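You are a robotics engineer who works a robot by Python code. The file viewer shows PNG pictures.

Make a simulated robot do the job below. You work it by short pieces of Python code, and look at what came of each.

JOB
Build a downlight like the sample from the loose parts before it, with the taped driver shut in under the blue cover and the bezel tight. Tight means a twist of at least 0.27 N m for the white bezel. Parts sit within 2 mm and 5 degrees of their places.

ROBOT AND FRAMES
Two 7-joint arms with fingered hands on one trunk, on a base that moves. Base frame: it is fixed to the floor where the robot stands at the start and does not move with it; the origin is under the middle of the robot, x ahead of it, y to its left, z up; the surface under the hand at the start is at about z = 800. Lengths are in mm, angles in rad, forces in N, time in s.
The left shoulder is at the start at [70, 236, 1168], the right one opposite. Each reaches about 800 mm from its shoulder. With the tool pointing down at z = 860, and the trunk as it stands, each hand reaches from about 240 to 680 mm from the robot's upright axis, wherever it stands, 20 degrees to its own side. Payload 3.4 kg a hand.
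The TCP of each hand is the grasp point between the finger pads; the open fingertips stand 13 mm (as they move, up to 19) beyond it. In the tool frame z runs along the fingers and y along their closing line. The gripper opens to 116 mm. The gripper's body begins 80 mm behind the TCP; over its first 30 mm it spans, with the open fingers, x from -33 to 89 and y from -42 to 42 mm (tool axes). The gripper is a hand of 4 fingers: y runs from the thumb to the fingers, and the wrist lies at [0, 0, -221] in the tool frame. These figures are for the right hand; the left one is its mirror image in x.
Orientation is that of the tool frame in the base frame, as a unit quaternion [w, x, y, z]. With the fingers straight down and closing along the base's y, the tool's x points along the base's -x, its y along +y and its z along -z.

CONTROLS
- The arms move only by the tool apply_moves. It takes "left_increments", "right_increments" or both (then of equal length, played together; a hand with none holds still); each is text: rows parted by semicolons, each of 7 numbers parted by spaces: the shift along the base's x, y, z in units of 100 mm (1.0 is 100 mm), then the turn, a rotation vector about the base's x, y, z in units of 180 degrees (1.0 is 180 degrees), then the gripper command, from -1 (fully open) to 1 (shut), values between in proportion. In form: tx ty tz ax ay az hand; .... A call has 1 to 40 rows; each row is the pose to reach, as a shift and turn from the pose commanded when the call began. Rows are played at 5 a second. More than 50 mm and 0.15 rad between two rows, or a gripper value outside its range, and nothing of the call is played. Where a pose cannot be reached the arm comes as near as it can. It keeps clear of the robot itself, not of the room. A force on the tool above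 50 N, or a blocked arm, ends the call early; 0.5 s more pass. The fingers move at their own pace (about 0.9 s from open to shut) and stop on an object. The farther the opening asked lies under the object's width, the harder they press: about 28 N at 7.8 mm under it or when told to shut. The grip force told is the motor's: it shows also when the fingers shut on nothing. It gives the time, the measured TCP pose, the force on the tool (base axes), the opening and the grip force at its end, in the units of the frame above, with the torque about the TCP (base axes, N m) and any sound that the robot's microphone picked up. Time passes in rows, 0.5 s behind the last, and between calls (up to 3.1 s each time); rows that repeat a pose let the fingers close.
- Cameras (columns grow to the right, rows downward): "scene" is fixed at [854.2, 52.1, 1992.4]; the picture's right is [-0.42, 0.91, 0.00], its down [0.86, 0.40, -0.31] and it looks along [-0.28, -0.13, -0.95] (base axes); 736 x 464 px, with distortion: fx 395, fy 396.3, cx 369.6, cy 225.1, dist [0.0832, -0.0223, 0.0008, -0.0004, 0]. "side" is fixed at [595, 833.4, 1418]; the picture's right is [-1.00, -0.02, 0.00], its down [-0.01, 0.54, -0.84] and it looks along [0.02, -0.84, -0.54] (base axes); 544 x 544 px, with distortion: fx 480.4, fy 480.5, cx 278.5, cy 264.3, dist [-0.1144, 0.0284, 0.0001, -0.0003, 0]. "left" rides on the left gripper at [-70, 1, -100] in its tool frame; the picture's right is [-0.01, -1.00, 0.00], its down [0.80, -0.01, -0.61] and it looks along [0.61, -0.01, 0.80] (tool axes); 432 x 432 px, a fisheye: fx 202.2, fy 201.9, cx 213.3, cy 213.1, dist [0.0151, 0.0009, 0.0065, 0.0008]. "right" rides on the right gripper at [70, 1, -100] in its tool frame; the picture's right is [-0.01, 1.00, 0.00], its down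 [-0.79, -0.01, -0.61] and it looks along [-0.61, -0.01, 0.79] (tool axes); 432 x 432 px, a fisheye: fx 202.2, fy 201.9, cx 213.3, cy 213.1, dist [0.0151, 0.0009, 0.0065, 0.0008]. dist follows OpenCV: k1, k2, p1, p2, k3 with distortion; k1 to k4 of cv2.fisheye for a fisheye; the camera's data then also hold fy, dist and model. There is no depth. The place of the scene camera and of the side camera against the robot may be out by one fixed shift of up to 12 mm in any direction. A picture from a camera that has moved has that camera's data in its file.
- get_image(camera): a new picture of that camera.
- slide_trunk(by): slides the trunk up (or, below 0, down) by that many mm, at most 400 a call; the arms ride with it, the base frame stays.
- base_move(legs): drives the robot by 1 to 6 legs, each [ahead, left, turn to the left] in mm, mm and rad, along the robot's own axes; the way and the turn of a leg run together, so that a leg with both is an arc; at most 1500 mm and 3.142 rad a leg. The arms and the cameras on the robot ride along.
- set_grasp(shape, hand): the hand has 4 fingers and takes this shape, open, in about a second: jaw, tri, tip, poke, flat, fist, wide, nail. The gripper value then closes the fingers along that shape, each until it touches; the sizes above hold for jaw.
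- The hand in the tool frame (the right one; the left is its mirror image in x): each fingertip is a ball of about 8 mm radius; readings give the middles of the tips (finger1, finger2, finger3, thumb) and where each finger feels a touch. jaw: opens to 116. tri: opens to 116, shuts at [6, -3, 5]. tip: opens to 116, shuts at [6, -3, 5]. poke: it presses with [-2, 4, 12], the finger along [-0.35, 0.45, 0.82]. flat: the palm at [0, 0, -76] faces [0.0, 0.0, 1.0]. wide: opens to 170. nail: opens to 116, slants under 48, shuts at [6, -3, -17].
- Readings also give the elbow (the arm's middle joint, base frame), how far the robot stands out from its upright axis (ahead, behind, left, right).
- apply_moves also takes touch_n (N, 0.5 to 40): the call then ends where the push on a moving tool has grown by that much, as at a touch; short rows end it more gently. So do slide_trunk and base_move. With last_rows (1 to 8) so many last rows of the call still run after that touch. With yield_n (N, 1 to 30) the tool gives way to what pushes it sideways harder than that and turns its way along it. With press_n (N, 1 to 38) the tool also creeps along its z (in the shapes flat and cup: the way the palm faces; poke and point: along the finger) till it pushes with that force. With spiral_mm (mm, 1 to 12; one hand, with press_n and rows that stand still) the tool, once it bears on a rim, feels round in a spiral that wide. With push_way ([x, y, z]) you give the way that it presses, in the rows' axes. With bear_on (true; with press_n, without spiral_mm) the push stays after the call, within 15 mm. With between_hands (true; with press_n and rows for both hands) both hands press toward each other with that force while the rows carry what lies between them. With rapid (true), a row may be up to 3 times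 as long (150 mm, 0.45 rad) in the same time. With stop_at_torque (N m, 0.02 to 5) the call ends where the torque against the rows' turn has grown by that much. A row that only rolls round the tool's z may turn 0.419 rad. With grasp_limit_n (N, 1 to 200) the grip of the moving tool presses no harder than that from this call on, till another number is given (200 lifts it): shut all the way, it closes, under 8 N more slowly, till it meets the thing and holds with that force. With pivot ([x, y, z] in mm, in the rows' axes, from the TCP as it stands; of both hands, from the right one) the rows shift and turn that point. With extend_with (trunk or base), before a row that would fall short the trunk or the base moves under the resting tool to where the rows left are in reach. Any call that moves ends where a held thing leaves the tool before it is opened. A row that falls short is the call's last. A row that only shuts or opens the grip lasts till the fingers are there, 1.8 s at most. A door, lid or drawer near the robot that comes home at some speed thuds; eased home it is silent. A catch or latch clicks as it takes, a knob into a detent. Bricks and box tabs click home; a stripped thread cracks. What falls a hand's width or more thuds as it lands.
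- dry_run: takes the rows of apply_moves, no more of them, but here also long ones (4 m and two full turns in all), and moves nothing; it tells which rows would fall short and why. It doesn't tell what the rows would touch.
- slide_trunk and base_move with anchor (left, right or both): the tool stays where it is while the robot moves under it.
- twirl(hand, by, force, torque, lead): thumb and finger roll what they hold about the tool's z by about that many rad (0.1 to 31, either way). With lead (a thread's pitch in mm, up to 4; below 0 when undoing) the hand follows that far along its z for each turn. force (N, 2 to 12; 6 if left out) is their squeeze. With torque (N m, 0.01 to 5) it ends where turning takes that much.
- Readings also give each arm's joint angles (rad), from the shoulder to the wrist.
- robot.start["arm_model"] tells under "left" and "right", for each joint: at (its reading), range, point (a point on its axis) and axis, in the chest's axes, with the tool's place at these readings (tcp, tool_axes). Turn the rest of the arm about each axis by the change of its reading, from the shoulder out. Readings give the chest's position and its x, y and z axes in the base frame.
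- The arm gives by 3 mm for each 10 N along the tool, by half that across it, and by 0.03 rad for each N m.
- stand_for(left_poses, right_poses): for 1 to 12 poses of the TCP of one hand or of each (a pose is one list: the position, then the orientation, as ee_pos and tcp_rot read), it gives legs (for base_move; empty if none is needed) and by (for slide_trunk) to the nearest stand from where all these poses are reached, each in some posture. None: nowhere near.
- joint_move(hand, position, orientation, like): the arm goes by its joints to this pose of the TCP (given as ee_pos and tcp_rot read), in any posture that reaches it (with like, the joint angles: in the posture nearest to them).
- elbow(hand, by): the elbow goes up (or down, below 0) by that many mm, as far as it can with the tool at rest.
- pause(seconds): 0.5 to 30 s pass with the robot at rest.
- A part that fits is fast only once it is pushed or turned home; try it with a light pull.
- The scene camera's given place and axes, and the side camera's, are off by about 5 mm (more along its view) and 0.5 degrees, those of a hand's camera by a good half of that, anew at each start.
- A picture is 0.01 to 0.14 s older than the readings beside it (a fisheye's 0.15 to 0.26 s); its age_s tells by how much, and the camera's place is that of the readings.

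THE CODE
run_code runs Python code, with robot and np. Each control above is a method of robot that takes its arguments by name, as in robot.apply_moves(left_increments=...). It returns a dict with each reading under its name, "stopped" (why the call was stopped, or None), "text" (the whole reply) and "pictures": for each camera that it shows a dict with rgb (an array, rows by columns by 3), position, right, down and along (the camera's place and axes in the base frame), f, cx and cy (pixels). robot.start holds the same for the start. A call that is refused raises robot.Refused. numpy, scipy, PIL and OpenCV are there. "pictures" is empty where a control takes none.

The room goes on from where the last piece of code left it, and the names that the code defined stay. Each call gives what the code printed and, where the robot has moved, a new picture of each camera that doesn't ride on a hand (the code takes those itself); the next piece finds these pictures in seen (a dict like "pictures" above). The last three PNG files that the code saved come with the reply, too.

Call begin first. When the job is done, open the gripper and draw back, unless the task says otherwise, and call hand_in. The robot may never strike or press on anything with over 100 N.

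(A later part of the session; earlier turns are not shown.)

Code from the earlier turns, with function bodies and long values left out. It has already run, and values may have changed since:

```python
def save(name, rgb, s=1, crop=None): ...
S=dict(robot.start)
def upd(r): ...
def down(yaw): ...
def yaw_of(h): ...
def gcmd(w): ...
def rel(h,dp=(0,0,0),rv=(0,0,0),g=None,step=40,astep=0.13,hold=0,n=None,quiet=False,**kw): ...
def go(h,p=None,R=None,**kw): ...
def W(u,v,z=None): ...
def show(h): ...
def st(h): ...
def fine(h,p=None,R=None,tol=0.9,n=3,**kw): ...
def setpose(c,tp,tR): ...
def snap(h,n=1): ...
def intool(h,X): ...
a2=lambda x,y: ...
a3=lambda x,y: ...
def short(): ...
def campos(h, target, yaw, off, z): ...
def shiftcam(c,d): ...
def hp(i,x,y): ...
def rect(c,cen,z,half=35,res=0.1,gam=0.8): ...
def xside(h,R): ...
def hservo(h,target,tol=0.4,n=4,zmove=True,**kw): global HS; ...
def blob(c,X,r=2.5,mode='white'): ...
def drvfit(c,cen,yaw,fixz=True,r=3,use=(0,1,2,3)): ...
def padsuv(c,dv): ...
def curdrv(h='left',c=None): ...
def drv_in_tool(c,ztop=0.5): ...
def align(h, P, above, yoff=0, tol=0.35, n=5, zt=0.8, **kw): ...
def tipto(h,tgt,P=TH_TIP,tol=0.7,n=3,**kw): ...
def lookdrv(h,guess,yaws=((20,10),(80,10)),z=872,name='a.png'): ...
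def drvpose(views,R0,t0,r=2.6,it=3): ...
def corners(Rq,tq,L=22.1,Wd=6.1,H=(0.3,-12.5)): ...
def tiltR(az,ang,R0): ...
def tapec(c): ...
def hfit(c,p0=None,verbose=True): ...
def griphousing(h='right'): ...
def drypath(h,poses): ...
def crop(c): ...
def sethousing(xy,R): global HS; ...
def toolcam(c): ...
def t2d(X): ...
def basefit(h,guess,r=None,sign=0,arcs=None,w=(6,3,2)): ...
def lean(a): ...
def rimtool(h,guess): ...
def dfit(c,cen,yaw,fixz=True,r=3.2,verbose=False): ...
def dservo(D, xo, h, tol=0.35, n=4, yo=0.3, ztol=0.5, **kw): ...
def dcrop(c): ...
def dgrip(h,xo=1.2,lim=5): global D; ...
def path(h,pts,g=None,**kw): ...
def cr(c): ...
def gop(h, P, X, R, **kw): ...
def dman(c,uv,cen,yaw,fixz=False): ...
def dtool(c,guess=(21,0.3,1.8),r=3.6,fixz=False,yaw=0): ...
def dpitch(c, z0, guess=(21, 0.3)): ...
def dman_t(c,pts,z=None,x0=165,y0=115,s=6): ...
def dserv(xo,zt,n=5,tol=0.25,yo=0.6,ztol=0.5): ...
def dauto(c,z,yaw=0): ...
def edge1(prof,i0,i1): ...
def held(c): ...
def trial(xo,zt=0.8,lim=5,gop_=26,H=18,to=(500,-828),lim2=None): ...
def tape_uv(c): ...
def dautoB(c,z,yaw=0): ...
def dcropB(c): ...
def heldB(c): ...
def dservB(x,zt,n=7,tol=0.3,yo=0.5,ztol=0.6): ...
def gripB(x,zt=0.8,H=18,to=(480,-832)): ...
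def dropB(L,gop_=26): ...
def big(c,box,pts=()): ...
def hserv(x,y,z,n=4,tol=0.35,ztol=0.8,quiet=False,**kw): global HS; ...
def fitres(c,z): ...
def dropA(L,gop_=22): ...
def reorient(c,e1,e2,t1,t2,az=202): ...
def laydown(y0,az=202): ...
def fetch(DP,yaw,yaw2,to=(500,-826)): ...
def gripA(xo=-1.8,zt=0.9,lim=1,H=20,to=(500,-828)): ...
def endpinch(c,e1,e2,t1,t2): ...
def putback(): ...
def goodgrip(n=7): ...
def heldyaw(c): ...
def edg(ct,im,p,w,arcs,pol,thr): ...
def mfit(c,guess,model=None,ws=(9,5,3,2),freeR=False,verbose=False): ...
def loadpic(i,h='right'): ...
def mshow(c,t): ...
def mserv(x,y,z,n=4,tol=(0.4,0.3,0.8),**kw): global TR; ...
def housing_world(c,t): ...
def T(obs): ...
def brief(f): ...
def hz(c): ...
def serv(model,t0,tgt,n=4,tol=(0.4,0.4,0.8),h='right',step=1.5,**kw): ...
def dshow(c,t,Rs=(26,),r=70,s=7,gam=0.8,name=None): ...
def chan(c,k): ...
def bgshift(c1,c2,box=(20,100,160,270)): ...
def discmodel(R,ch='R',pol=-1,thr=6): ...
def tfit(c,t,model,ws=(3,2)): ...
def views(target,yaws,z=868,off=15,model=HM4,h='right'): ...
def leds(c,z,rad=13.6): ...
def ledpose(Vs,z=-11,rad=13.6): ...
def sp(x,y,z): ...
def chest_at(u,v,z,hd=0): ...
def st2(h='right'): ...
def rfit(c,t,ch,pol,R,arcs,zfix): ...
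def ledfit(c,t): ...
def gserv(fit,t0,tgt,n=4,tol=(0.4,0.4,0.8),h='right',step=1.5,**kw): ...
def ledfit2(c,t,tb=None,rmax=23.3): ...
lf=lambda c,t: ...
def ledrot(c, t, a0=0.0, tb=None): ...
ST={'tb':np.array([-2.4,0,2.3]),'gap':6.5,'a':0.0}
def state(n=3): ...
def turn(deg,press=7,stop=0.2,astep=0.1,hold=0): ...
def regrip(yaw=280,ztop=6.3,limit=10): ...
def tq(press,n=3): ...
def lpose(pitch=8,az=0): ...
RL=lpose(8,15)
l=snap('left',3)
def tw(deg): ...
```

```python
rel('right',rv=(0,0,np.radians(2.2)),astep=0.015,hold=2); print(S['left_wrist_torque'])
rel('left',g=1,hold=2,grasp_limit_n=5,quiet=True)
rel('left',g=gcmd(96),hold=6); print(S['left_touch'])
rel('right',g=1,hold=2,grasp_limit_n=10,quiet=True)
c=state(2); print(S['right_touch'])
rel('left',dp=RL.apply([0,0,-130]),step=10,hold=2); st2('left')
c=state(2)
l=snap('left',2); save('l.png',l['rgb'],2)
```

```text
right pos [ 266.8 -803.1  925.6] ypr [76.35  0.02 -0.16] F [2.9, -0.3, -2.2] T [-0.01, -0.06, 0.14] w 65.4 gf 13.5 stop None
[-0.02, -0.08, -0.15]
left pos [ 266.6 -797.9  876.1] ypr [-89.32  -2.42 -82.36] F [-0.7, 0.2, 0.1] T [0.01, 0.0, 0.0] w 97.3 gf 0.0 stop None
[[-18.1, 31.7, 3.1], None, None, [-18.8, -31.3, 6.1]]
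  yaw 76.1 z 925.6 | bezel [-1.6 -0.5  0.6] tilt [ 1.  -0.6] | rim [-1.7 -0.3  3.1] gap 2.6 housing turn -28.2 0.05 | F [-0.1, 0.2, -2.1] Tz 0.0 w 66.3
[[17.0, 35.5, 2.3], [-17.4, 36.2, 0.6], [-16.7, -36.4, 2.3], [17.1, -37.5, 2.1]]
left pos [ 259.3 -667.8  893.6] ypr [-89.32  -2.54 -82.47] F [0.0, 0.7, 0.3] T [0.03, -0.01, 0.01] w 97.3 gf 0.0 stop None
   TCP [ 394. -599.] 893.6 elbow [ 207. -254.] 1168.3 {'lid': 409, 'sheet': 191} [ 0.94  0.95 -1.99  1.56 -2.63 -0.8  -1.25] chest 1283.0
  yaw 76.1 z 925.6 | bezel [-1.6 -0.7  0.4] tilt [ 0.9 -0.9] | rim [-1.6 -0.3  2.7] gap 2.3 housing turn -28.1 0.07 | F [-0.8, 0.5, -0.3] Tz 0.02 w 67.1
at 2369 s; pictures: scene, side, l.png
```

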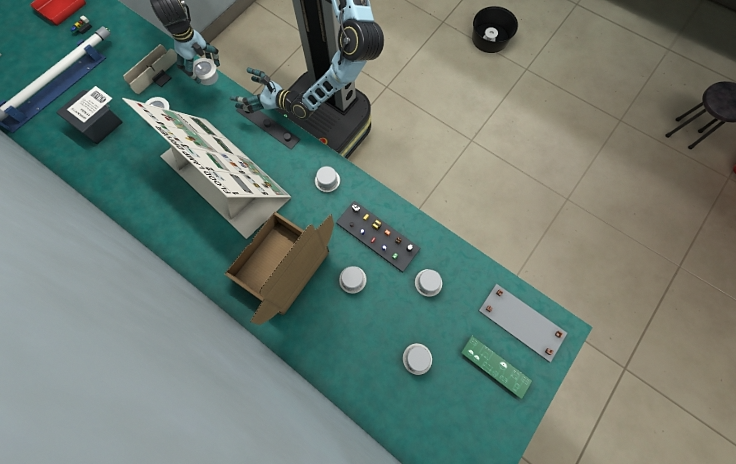

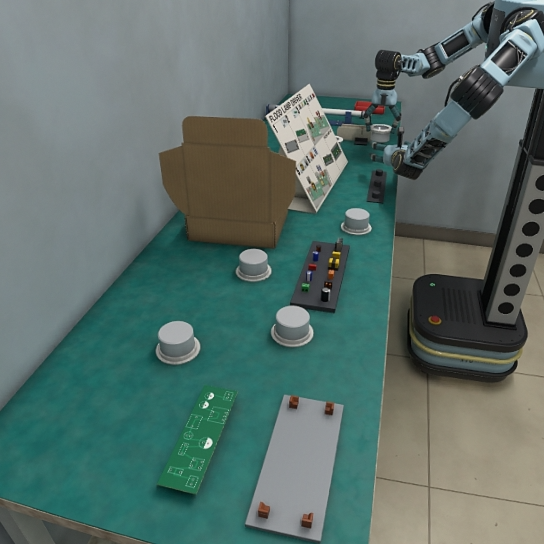

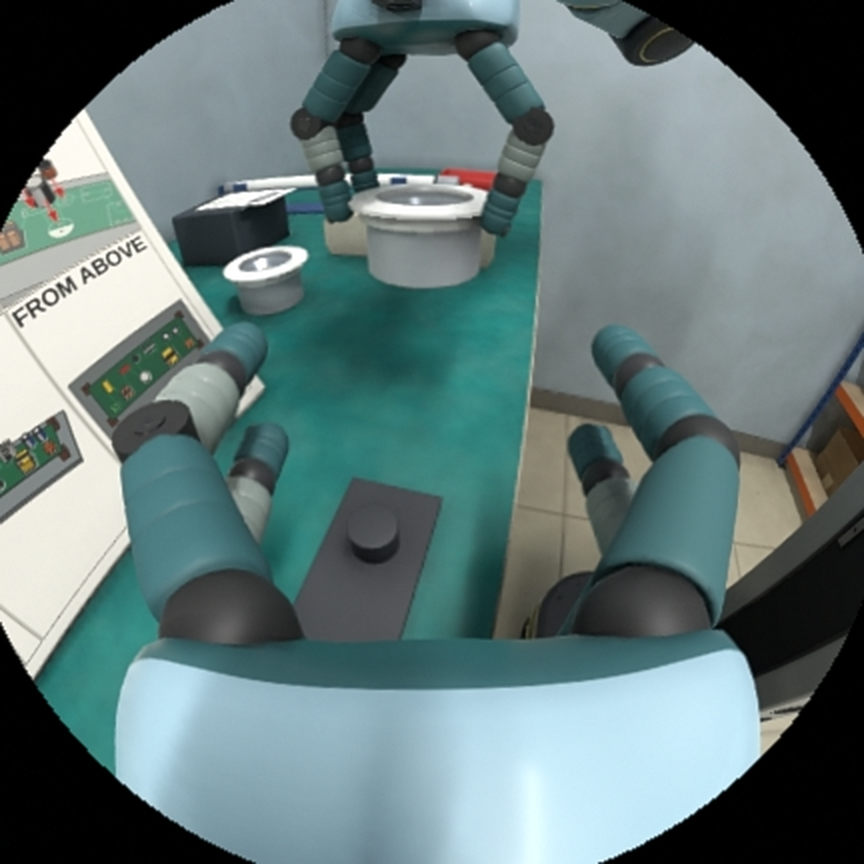

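```python
go('right',[266.5,-803,852],down(76.1),step=6,hold=2,touch_n=4)
rel('right',dp=(0,0,-10),step=0.7,touch_n=2.5)
upd(robot.pause(seconds=0.6)); c=state(2)
l=snap('left',2); save('l.png',l['rgb'],4,(130,100,300,240))
```

```text
right pos [ 266.3 -802.6  852.2] ypr [76.1   0.02 -0.16] F [-0.1, 0.5, -1.7] T [-0.01, -0.01, -0.01] w 66.0 gf 9.9 stop None
right pos [ 266.  -803.8  844. ] ypr [76.1   0.02 -0.16] F [0.3, -0.3, -1.4] T [-0.01, 0.01, 0.03] w 66.0 gf 10.6 stop None
  yaw 76.1 z 844.0 | bezel [-1.8 -0.3  0.5] tilt [ 0.5 -0.2] | rim [-1.7 -0.1  2.8] gap 2.2 housing turn -28.1 0.04 | F [-0.7, -0.1, -1.1] Tz 0.01 w 66.1
at 2377 s; pictures: scene, side, l.png
```

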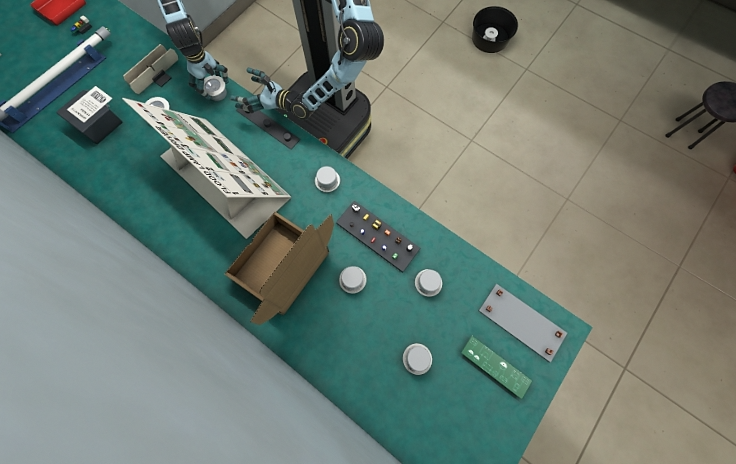

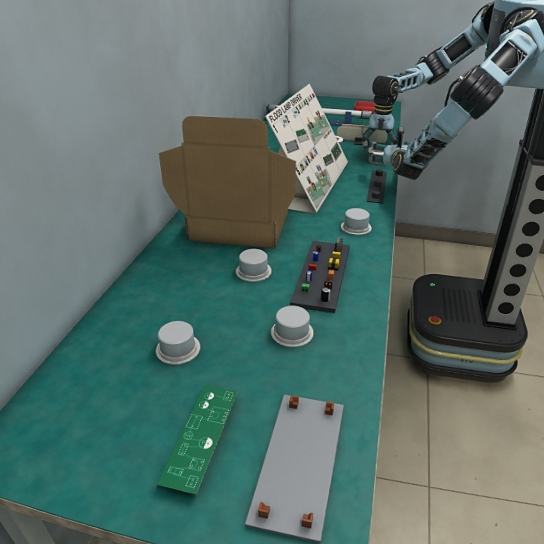

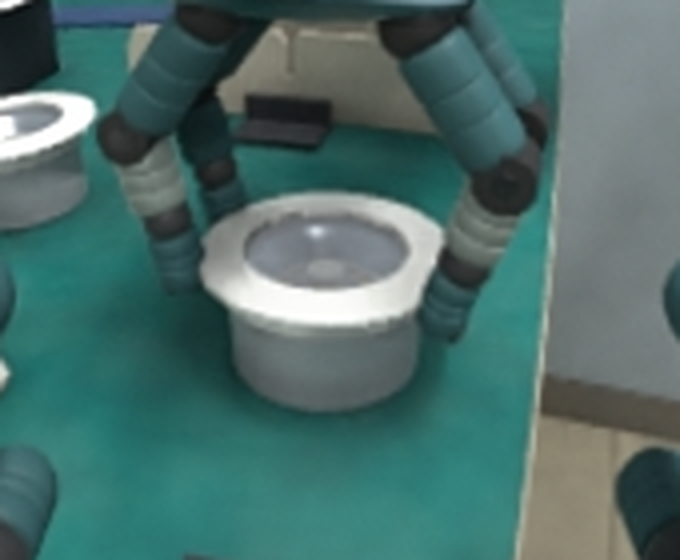

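```python
for i in range(3):
    r=rel('right',dp=(0,0,-2),step=0.5,touch_n=2,hold=2)
    if r['stopped'] or S['right_wrist_force'][2]>0.5: break
upd(robot.pause(seconds=0.6)); c=state(2)
if S['right_wrist_force'][2]>-0.4:
    rel('right',g=gcmd(80),hold=3,quiet=True); rel('right',g=gcmd(96),hold=3)
    rel('right',dp=(0,0,25),step=5,hold=2)
    ST['tb']=ST['tb']+[0,0,25]; c=state(3); save('r.png',c['rgb'],2)
```

```text
right pos [ 265.  -802.8  842.6] ypr [76.03  0.02 -0.16] F [-1.2, -0.4, -0.1] T [-0.02, -0.04, -0.01] w 66.0 gf 10.2 stop None
right pos [ 264.8 -802.8  842.1] ypr [76.03  0.02 -0.16] F [0.3, -0.3, -1.7] T [-0.01, -0.01, -0.01] w 65.8 gf 10.4 stop stopped in row 3 (right hand): the force on the tool changed by as much as was asked; the commanded pose now lies on the row's line, as far along as the tool got
  yaw 76.0 z 842.1 | bezel [-1.8 -0.5 -0.3] tilt [ 0.1 -0.4] | rim [-1.6 -0.3  2. ] gap 2.3 housing turn -28.1 0.06 | F [-0.4, -0.2, -1.0] Tz -0.01 w 65.8
at 2380 s; pictures: scene, side
```

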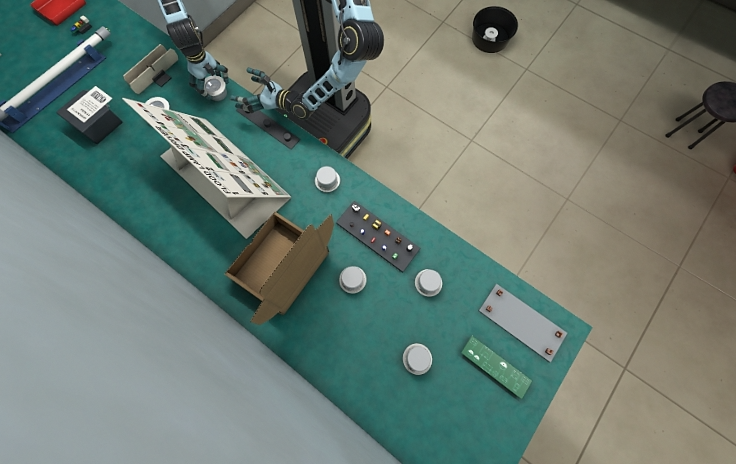

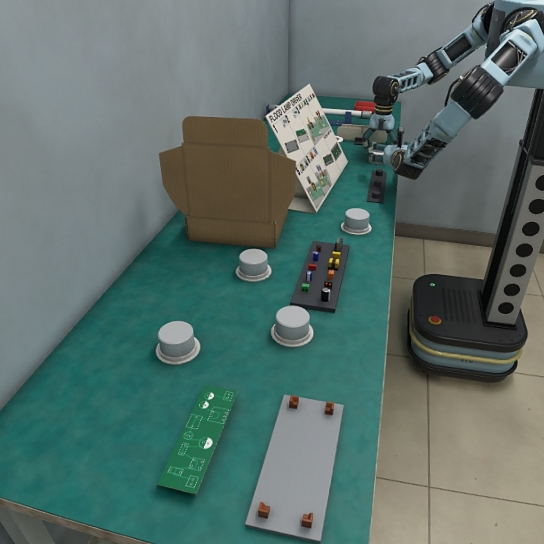

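```python
rel('right',g=gcmd(80),hold=3,quiet=True); rel('right',g=gcmd(96),hold=3)
rel('right',dp=(0,0,25),step=5,hold=2)
ST['tb']=ST['tb']+[0,0,25]; c=state(3); save('r.png',c['rgb'],4,(130,100,300,260))
print(c['tp']+c['tR'].apply(ST['tb']))
l=snap('left',3); save('l.png',l['rgb'],5,(100,100,270,220))
```

```text
right pos [ 264.8 -802.7  842.4] ypr [76.1   0.02 -0.16] F [-0.9, 0.3, 0.6] T [0.0, 0.0, 0.03] w 96.5 gf 0.1 stop None
right pos [ 264.6 -802.7  867.7] ypr [76.03  0.02 -0.16] F [0.3, -0.7, -0.3] T [0.01, 0.04, -0.01] w 96.5 gf 0.1 stop None
  yaw 76.0 z 867.7 | bezel [-1.8 -1.8 24.5] tilt [0.2 0.2] | rim [-1.7 -1.7 26.7] gap 2.2 housing turn -28.1 0.06 | F [0.3, -0.7, -0.3] Tz -0.01 w 96.5
[ 266.81 -801.44  843.22]
at 2385 s; pictures: scene, side, r.png, l.png
```

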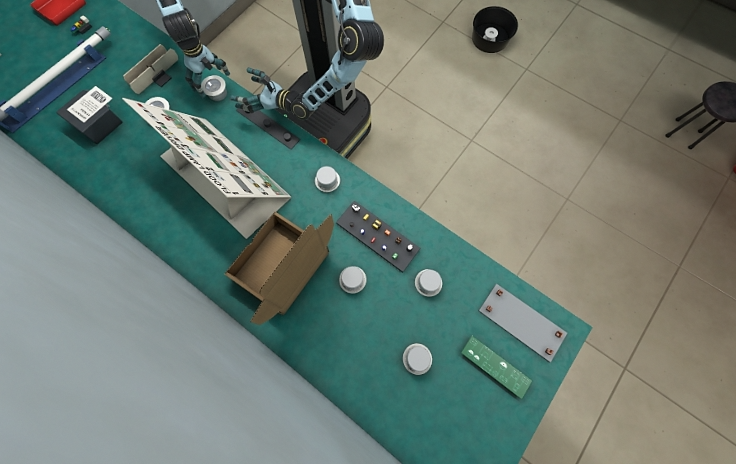

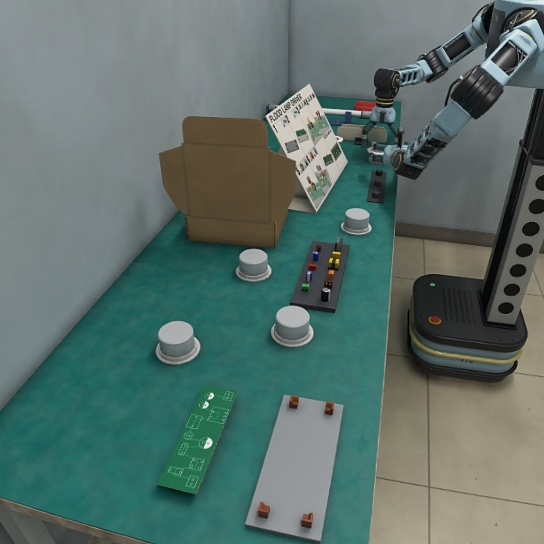

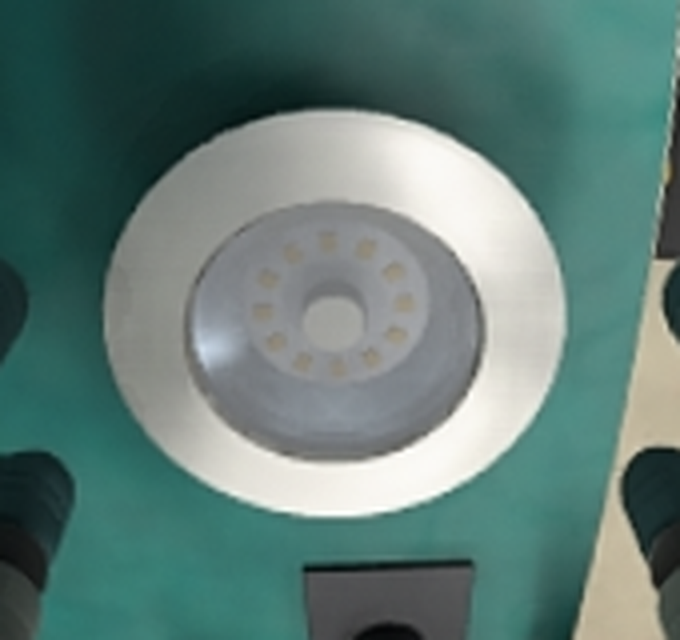

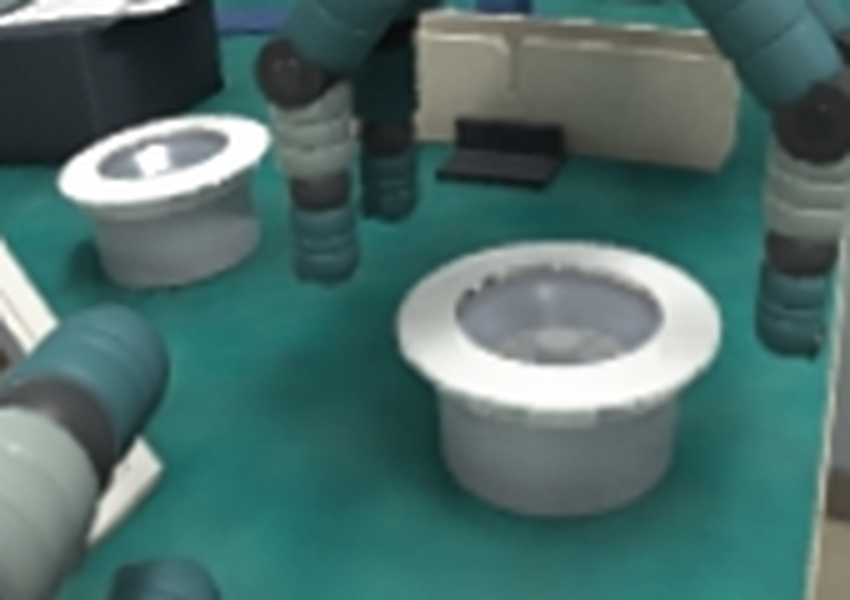

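```python
rel('right',dp=(0,0,60),step=15,g=-1,quiet=True)
go('right',W(340,-760,1020),step=25,hold=2); st2('right')
go('left',W(370,-575,1000),step=25,g=-1,hold=3); st2('left')
for k in ('scene','side'):
    a=robot.start['pictures'][k]['rgb']; b=robot.get_image(camera=k)['pictures'][k]['rgb']
    save(k+'.png',np.vstack([a,b]) if k=='scene' else np.hstack([a,b]),1.5)
c=snap('right',3); save('r.png',c['rgb'],2)
```

```text
right pos [ 173.4 -814.5 1020.9] ypr [75.94 -0.14 -0.18] F [-0.6, 0.4, 0.2] T [0.04, -0.04, 0.02] w 115.6 gf 0.0 stop None
   TCP [ 340. -760.] 1020.9 elbow [  297. -1057.] 1186.5 {'lid': 743, 'sheet': 287} [ 1.13  0.58 -1.31  2.19 -1.87  1.79  1.56] chest 1282.6
left pos [ 241.2 -637.  1000.8] ypr [-89.36  -2.71 -82.42] F [0.0, 0.3, 0.7] T [0.0, 0.0, 0.0] w 116.0 gf 0.0 stop None
   TCP [ 369. -572.] 1000.8 elbow [ 151. -202.] 1234.9 {'lid': 409, 'sheet': 266} [ 1.19  1.32 -2.04  1.99 -2.81 -0.67 -1.04] chest 1282.6
at 2389 s; pictures: scene, side, scene.png, side.png, r.png
```

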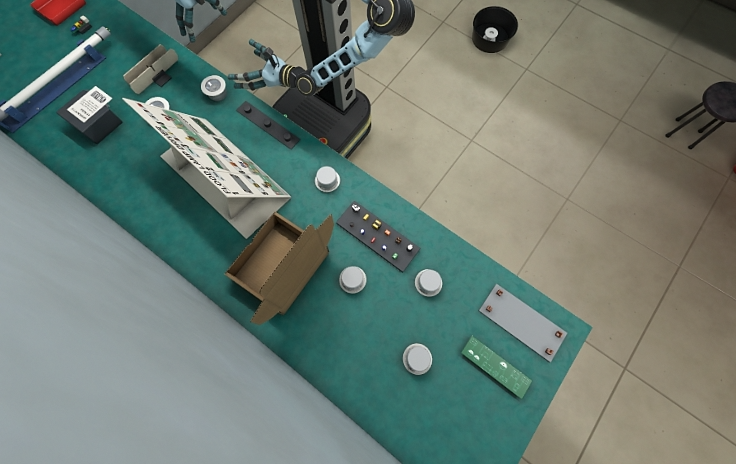

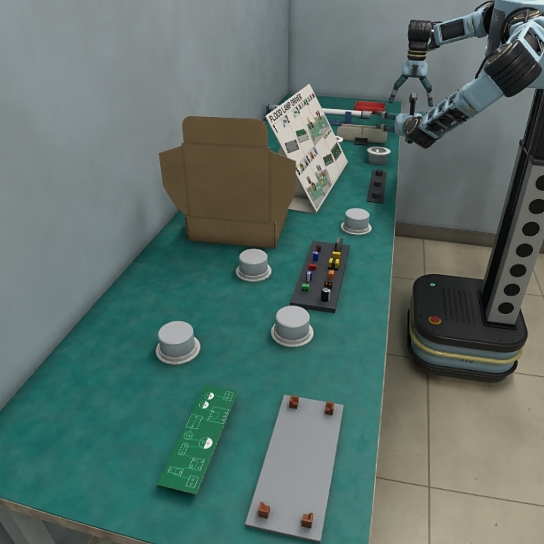

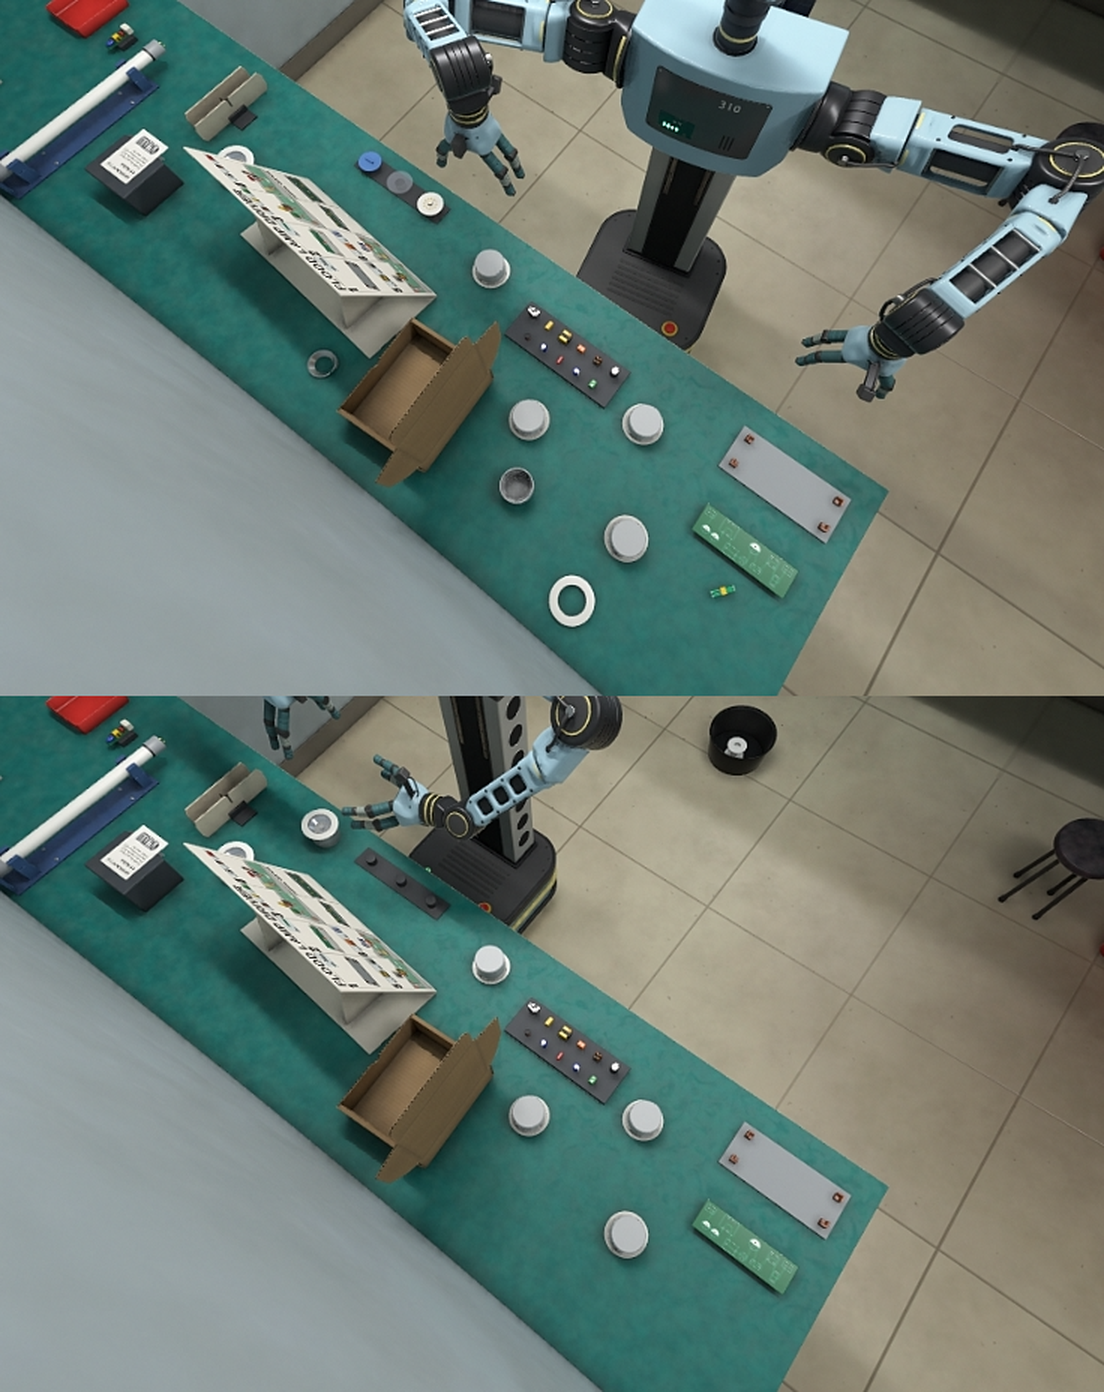

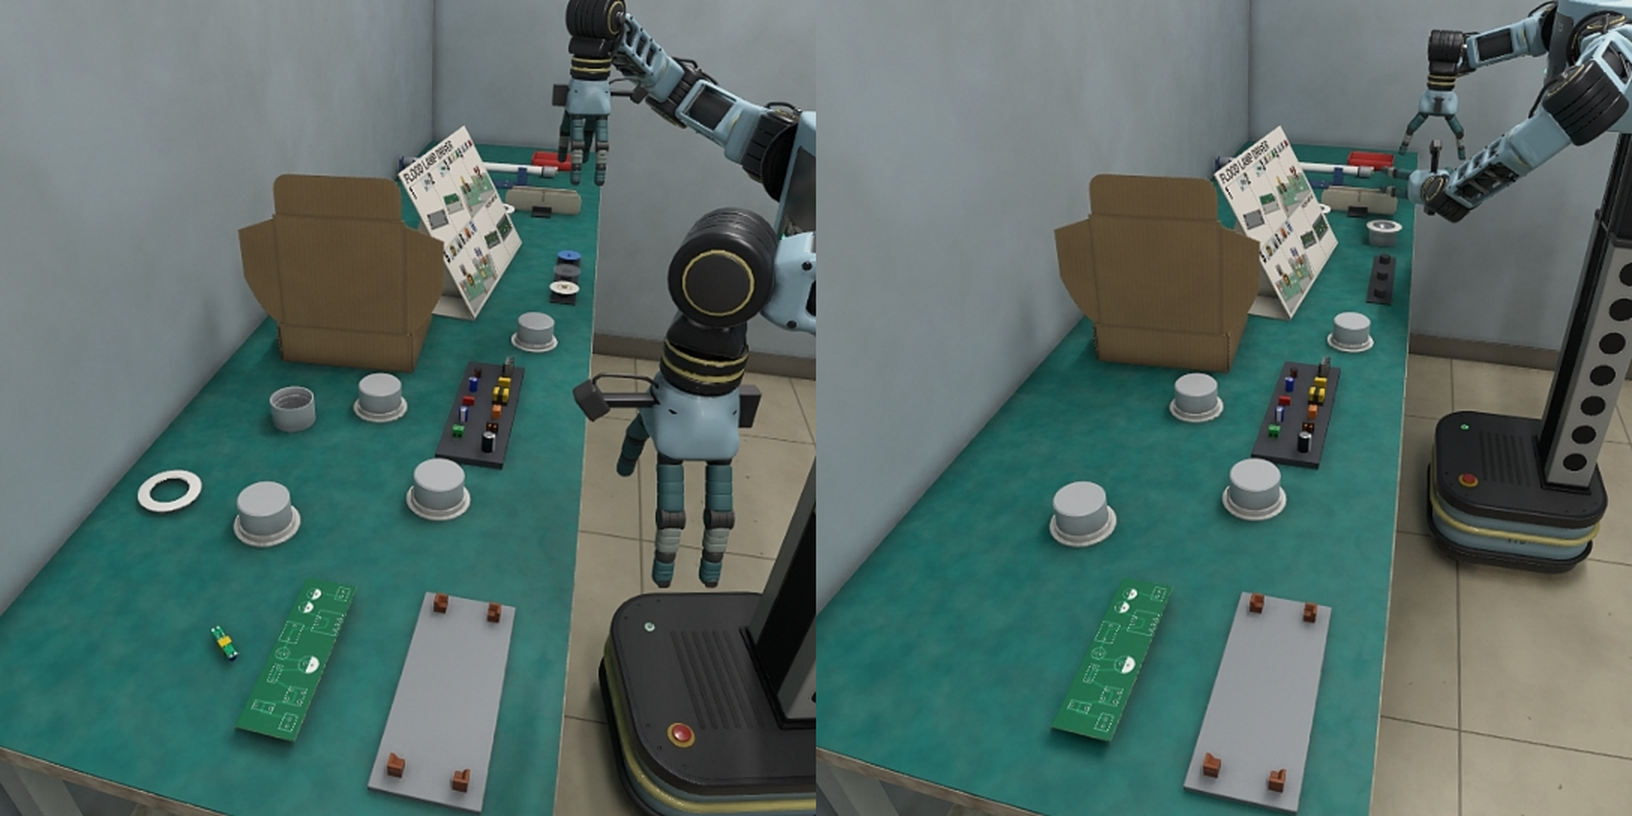

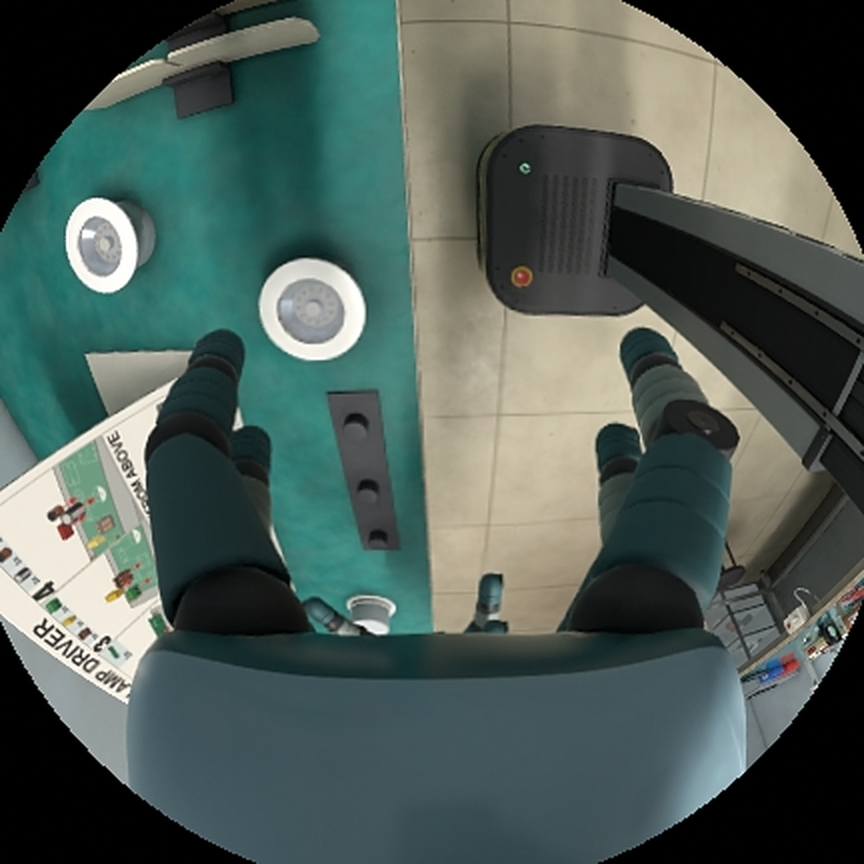

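Request:
hand_in()

```text
Handed in.
```

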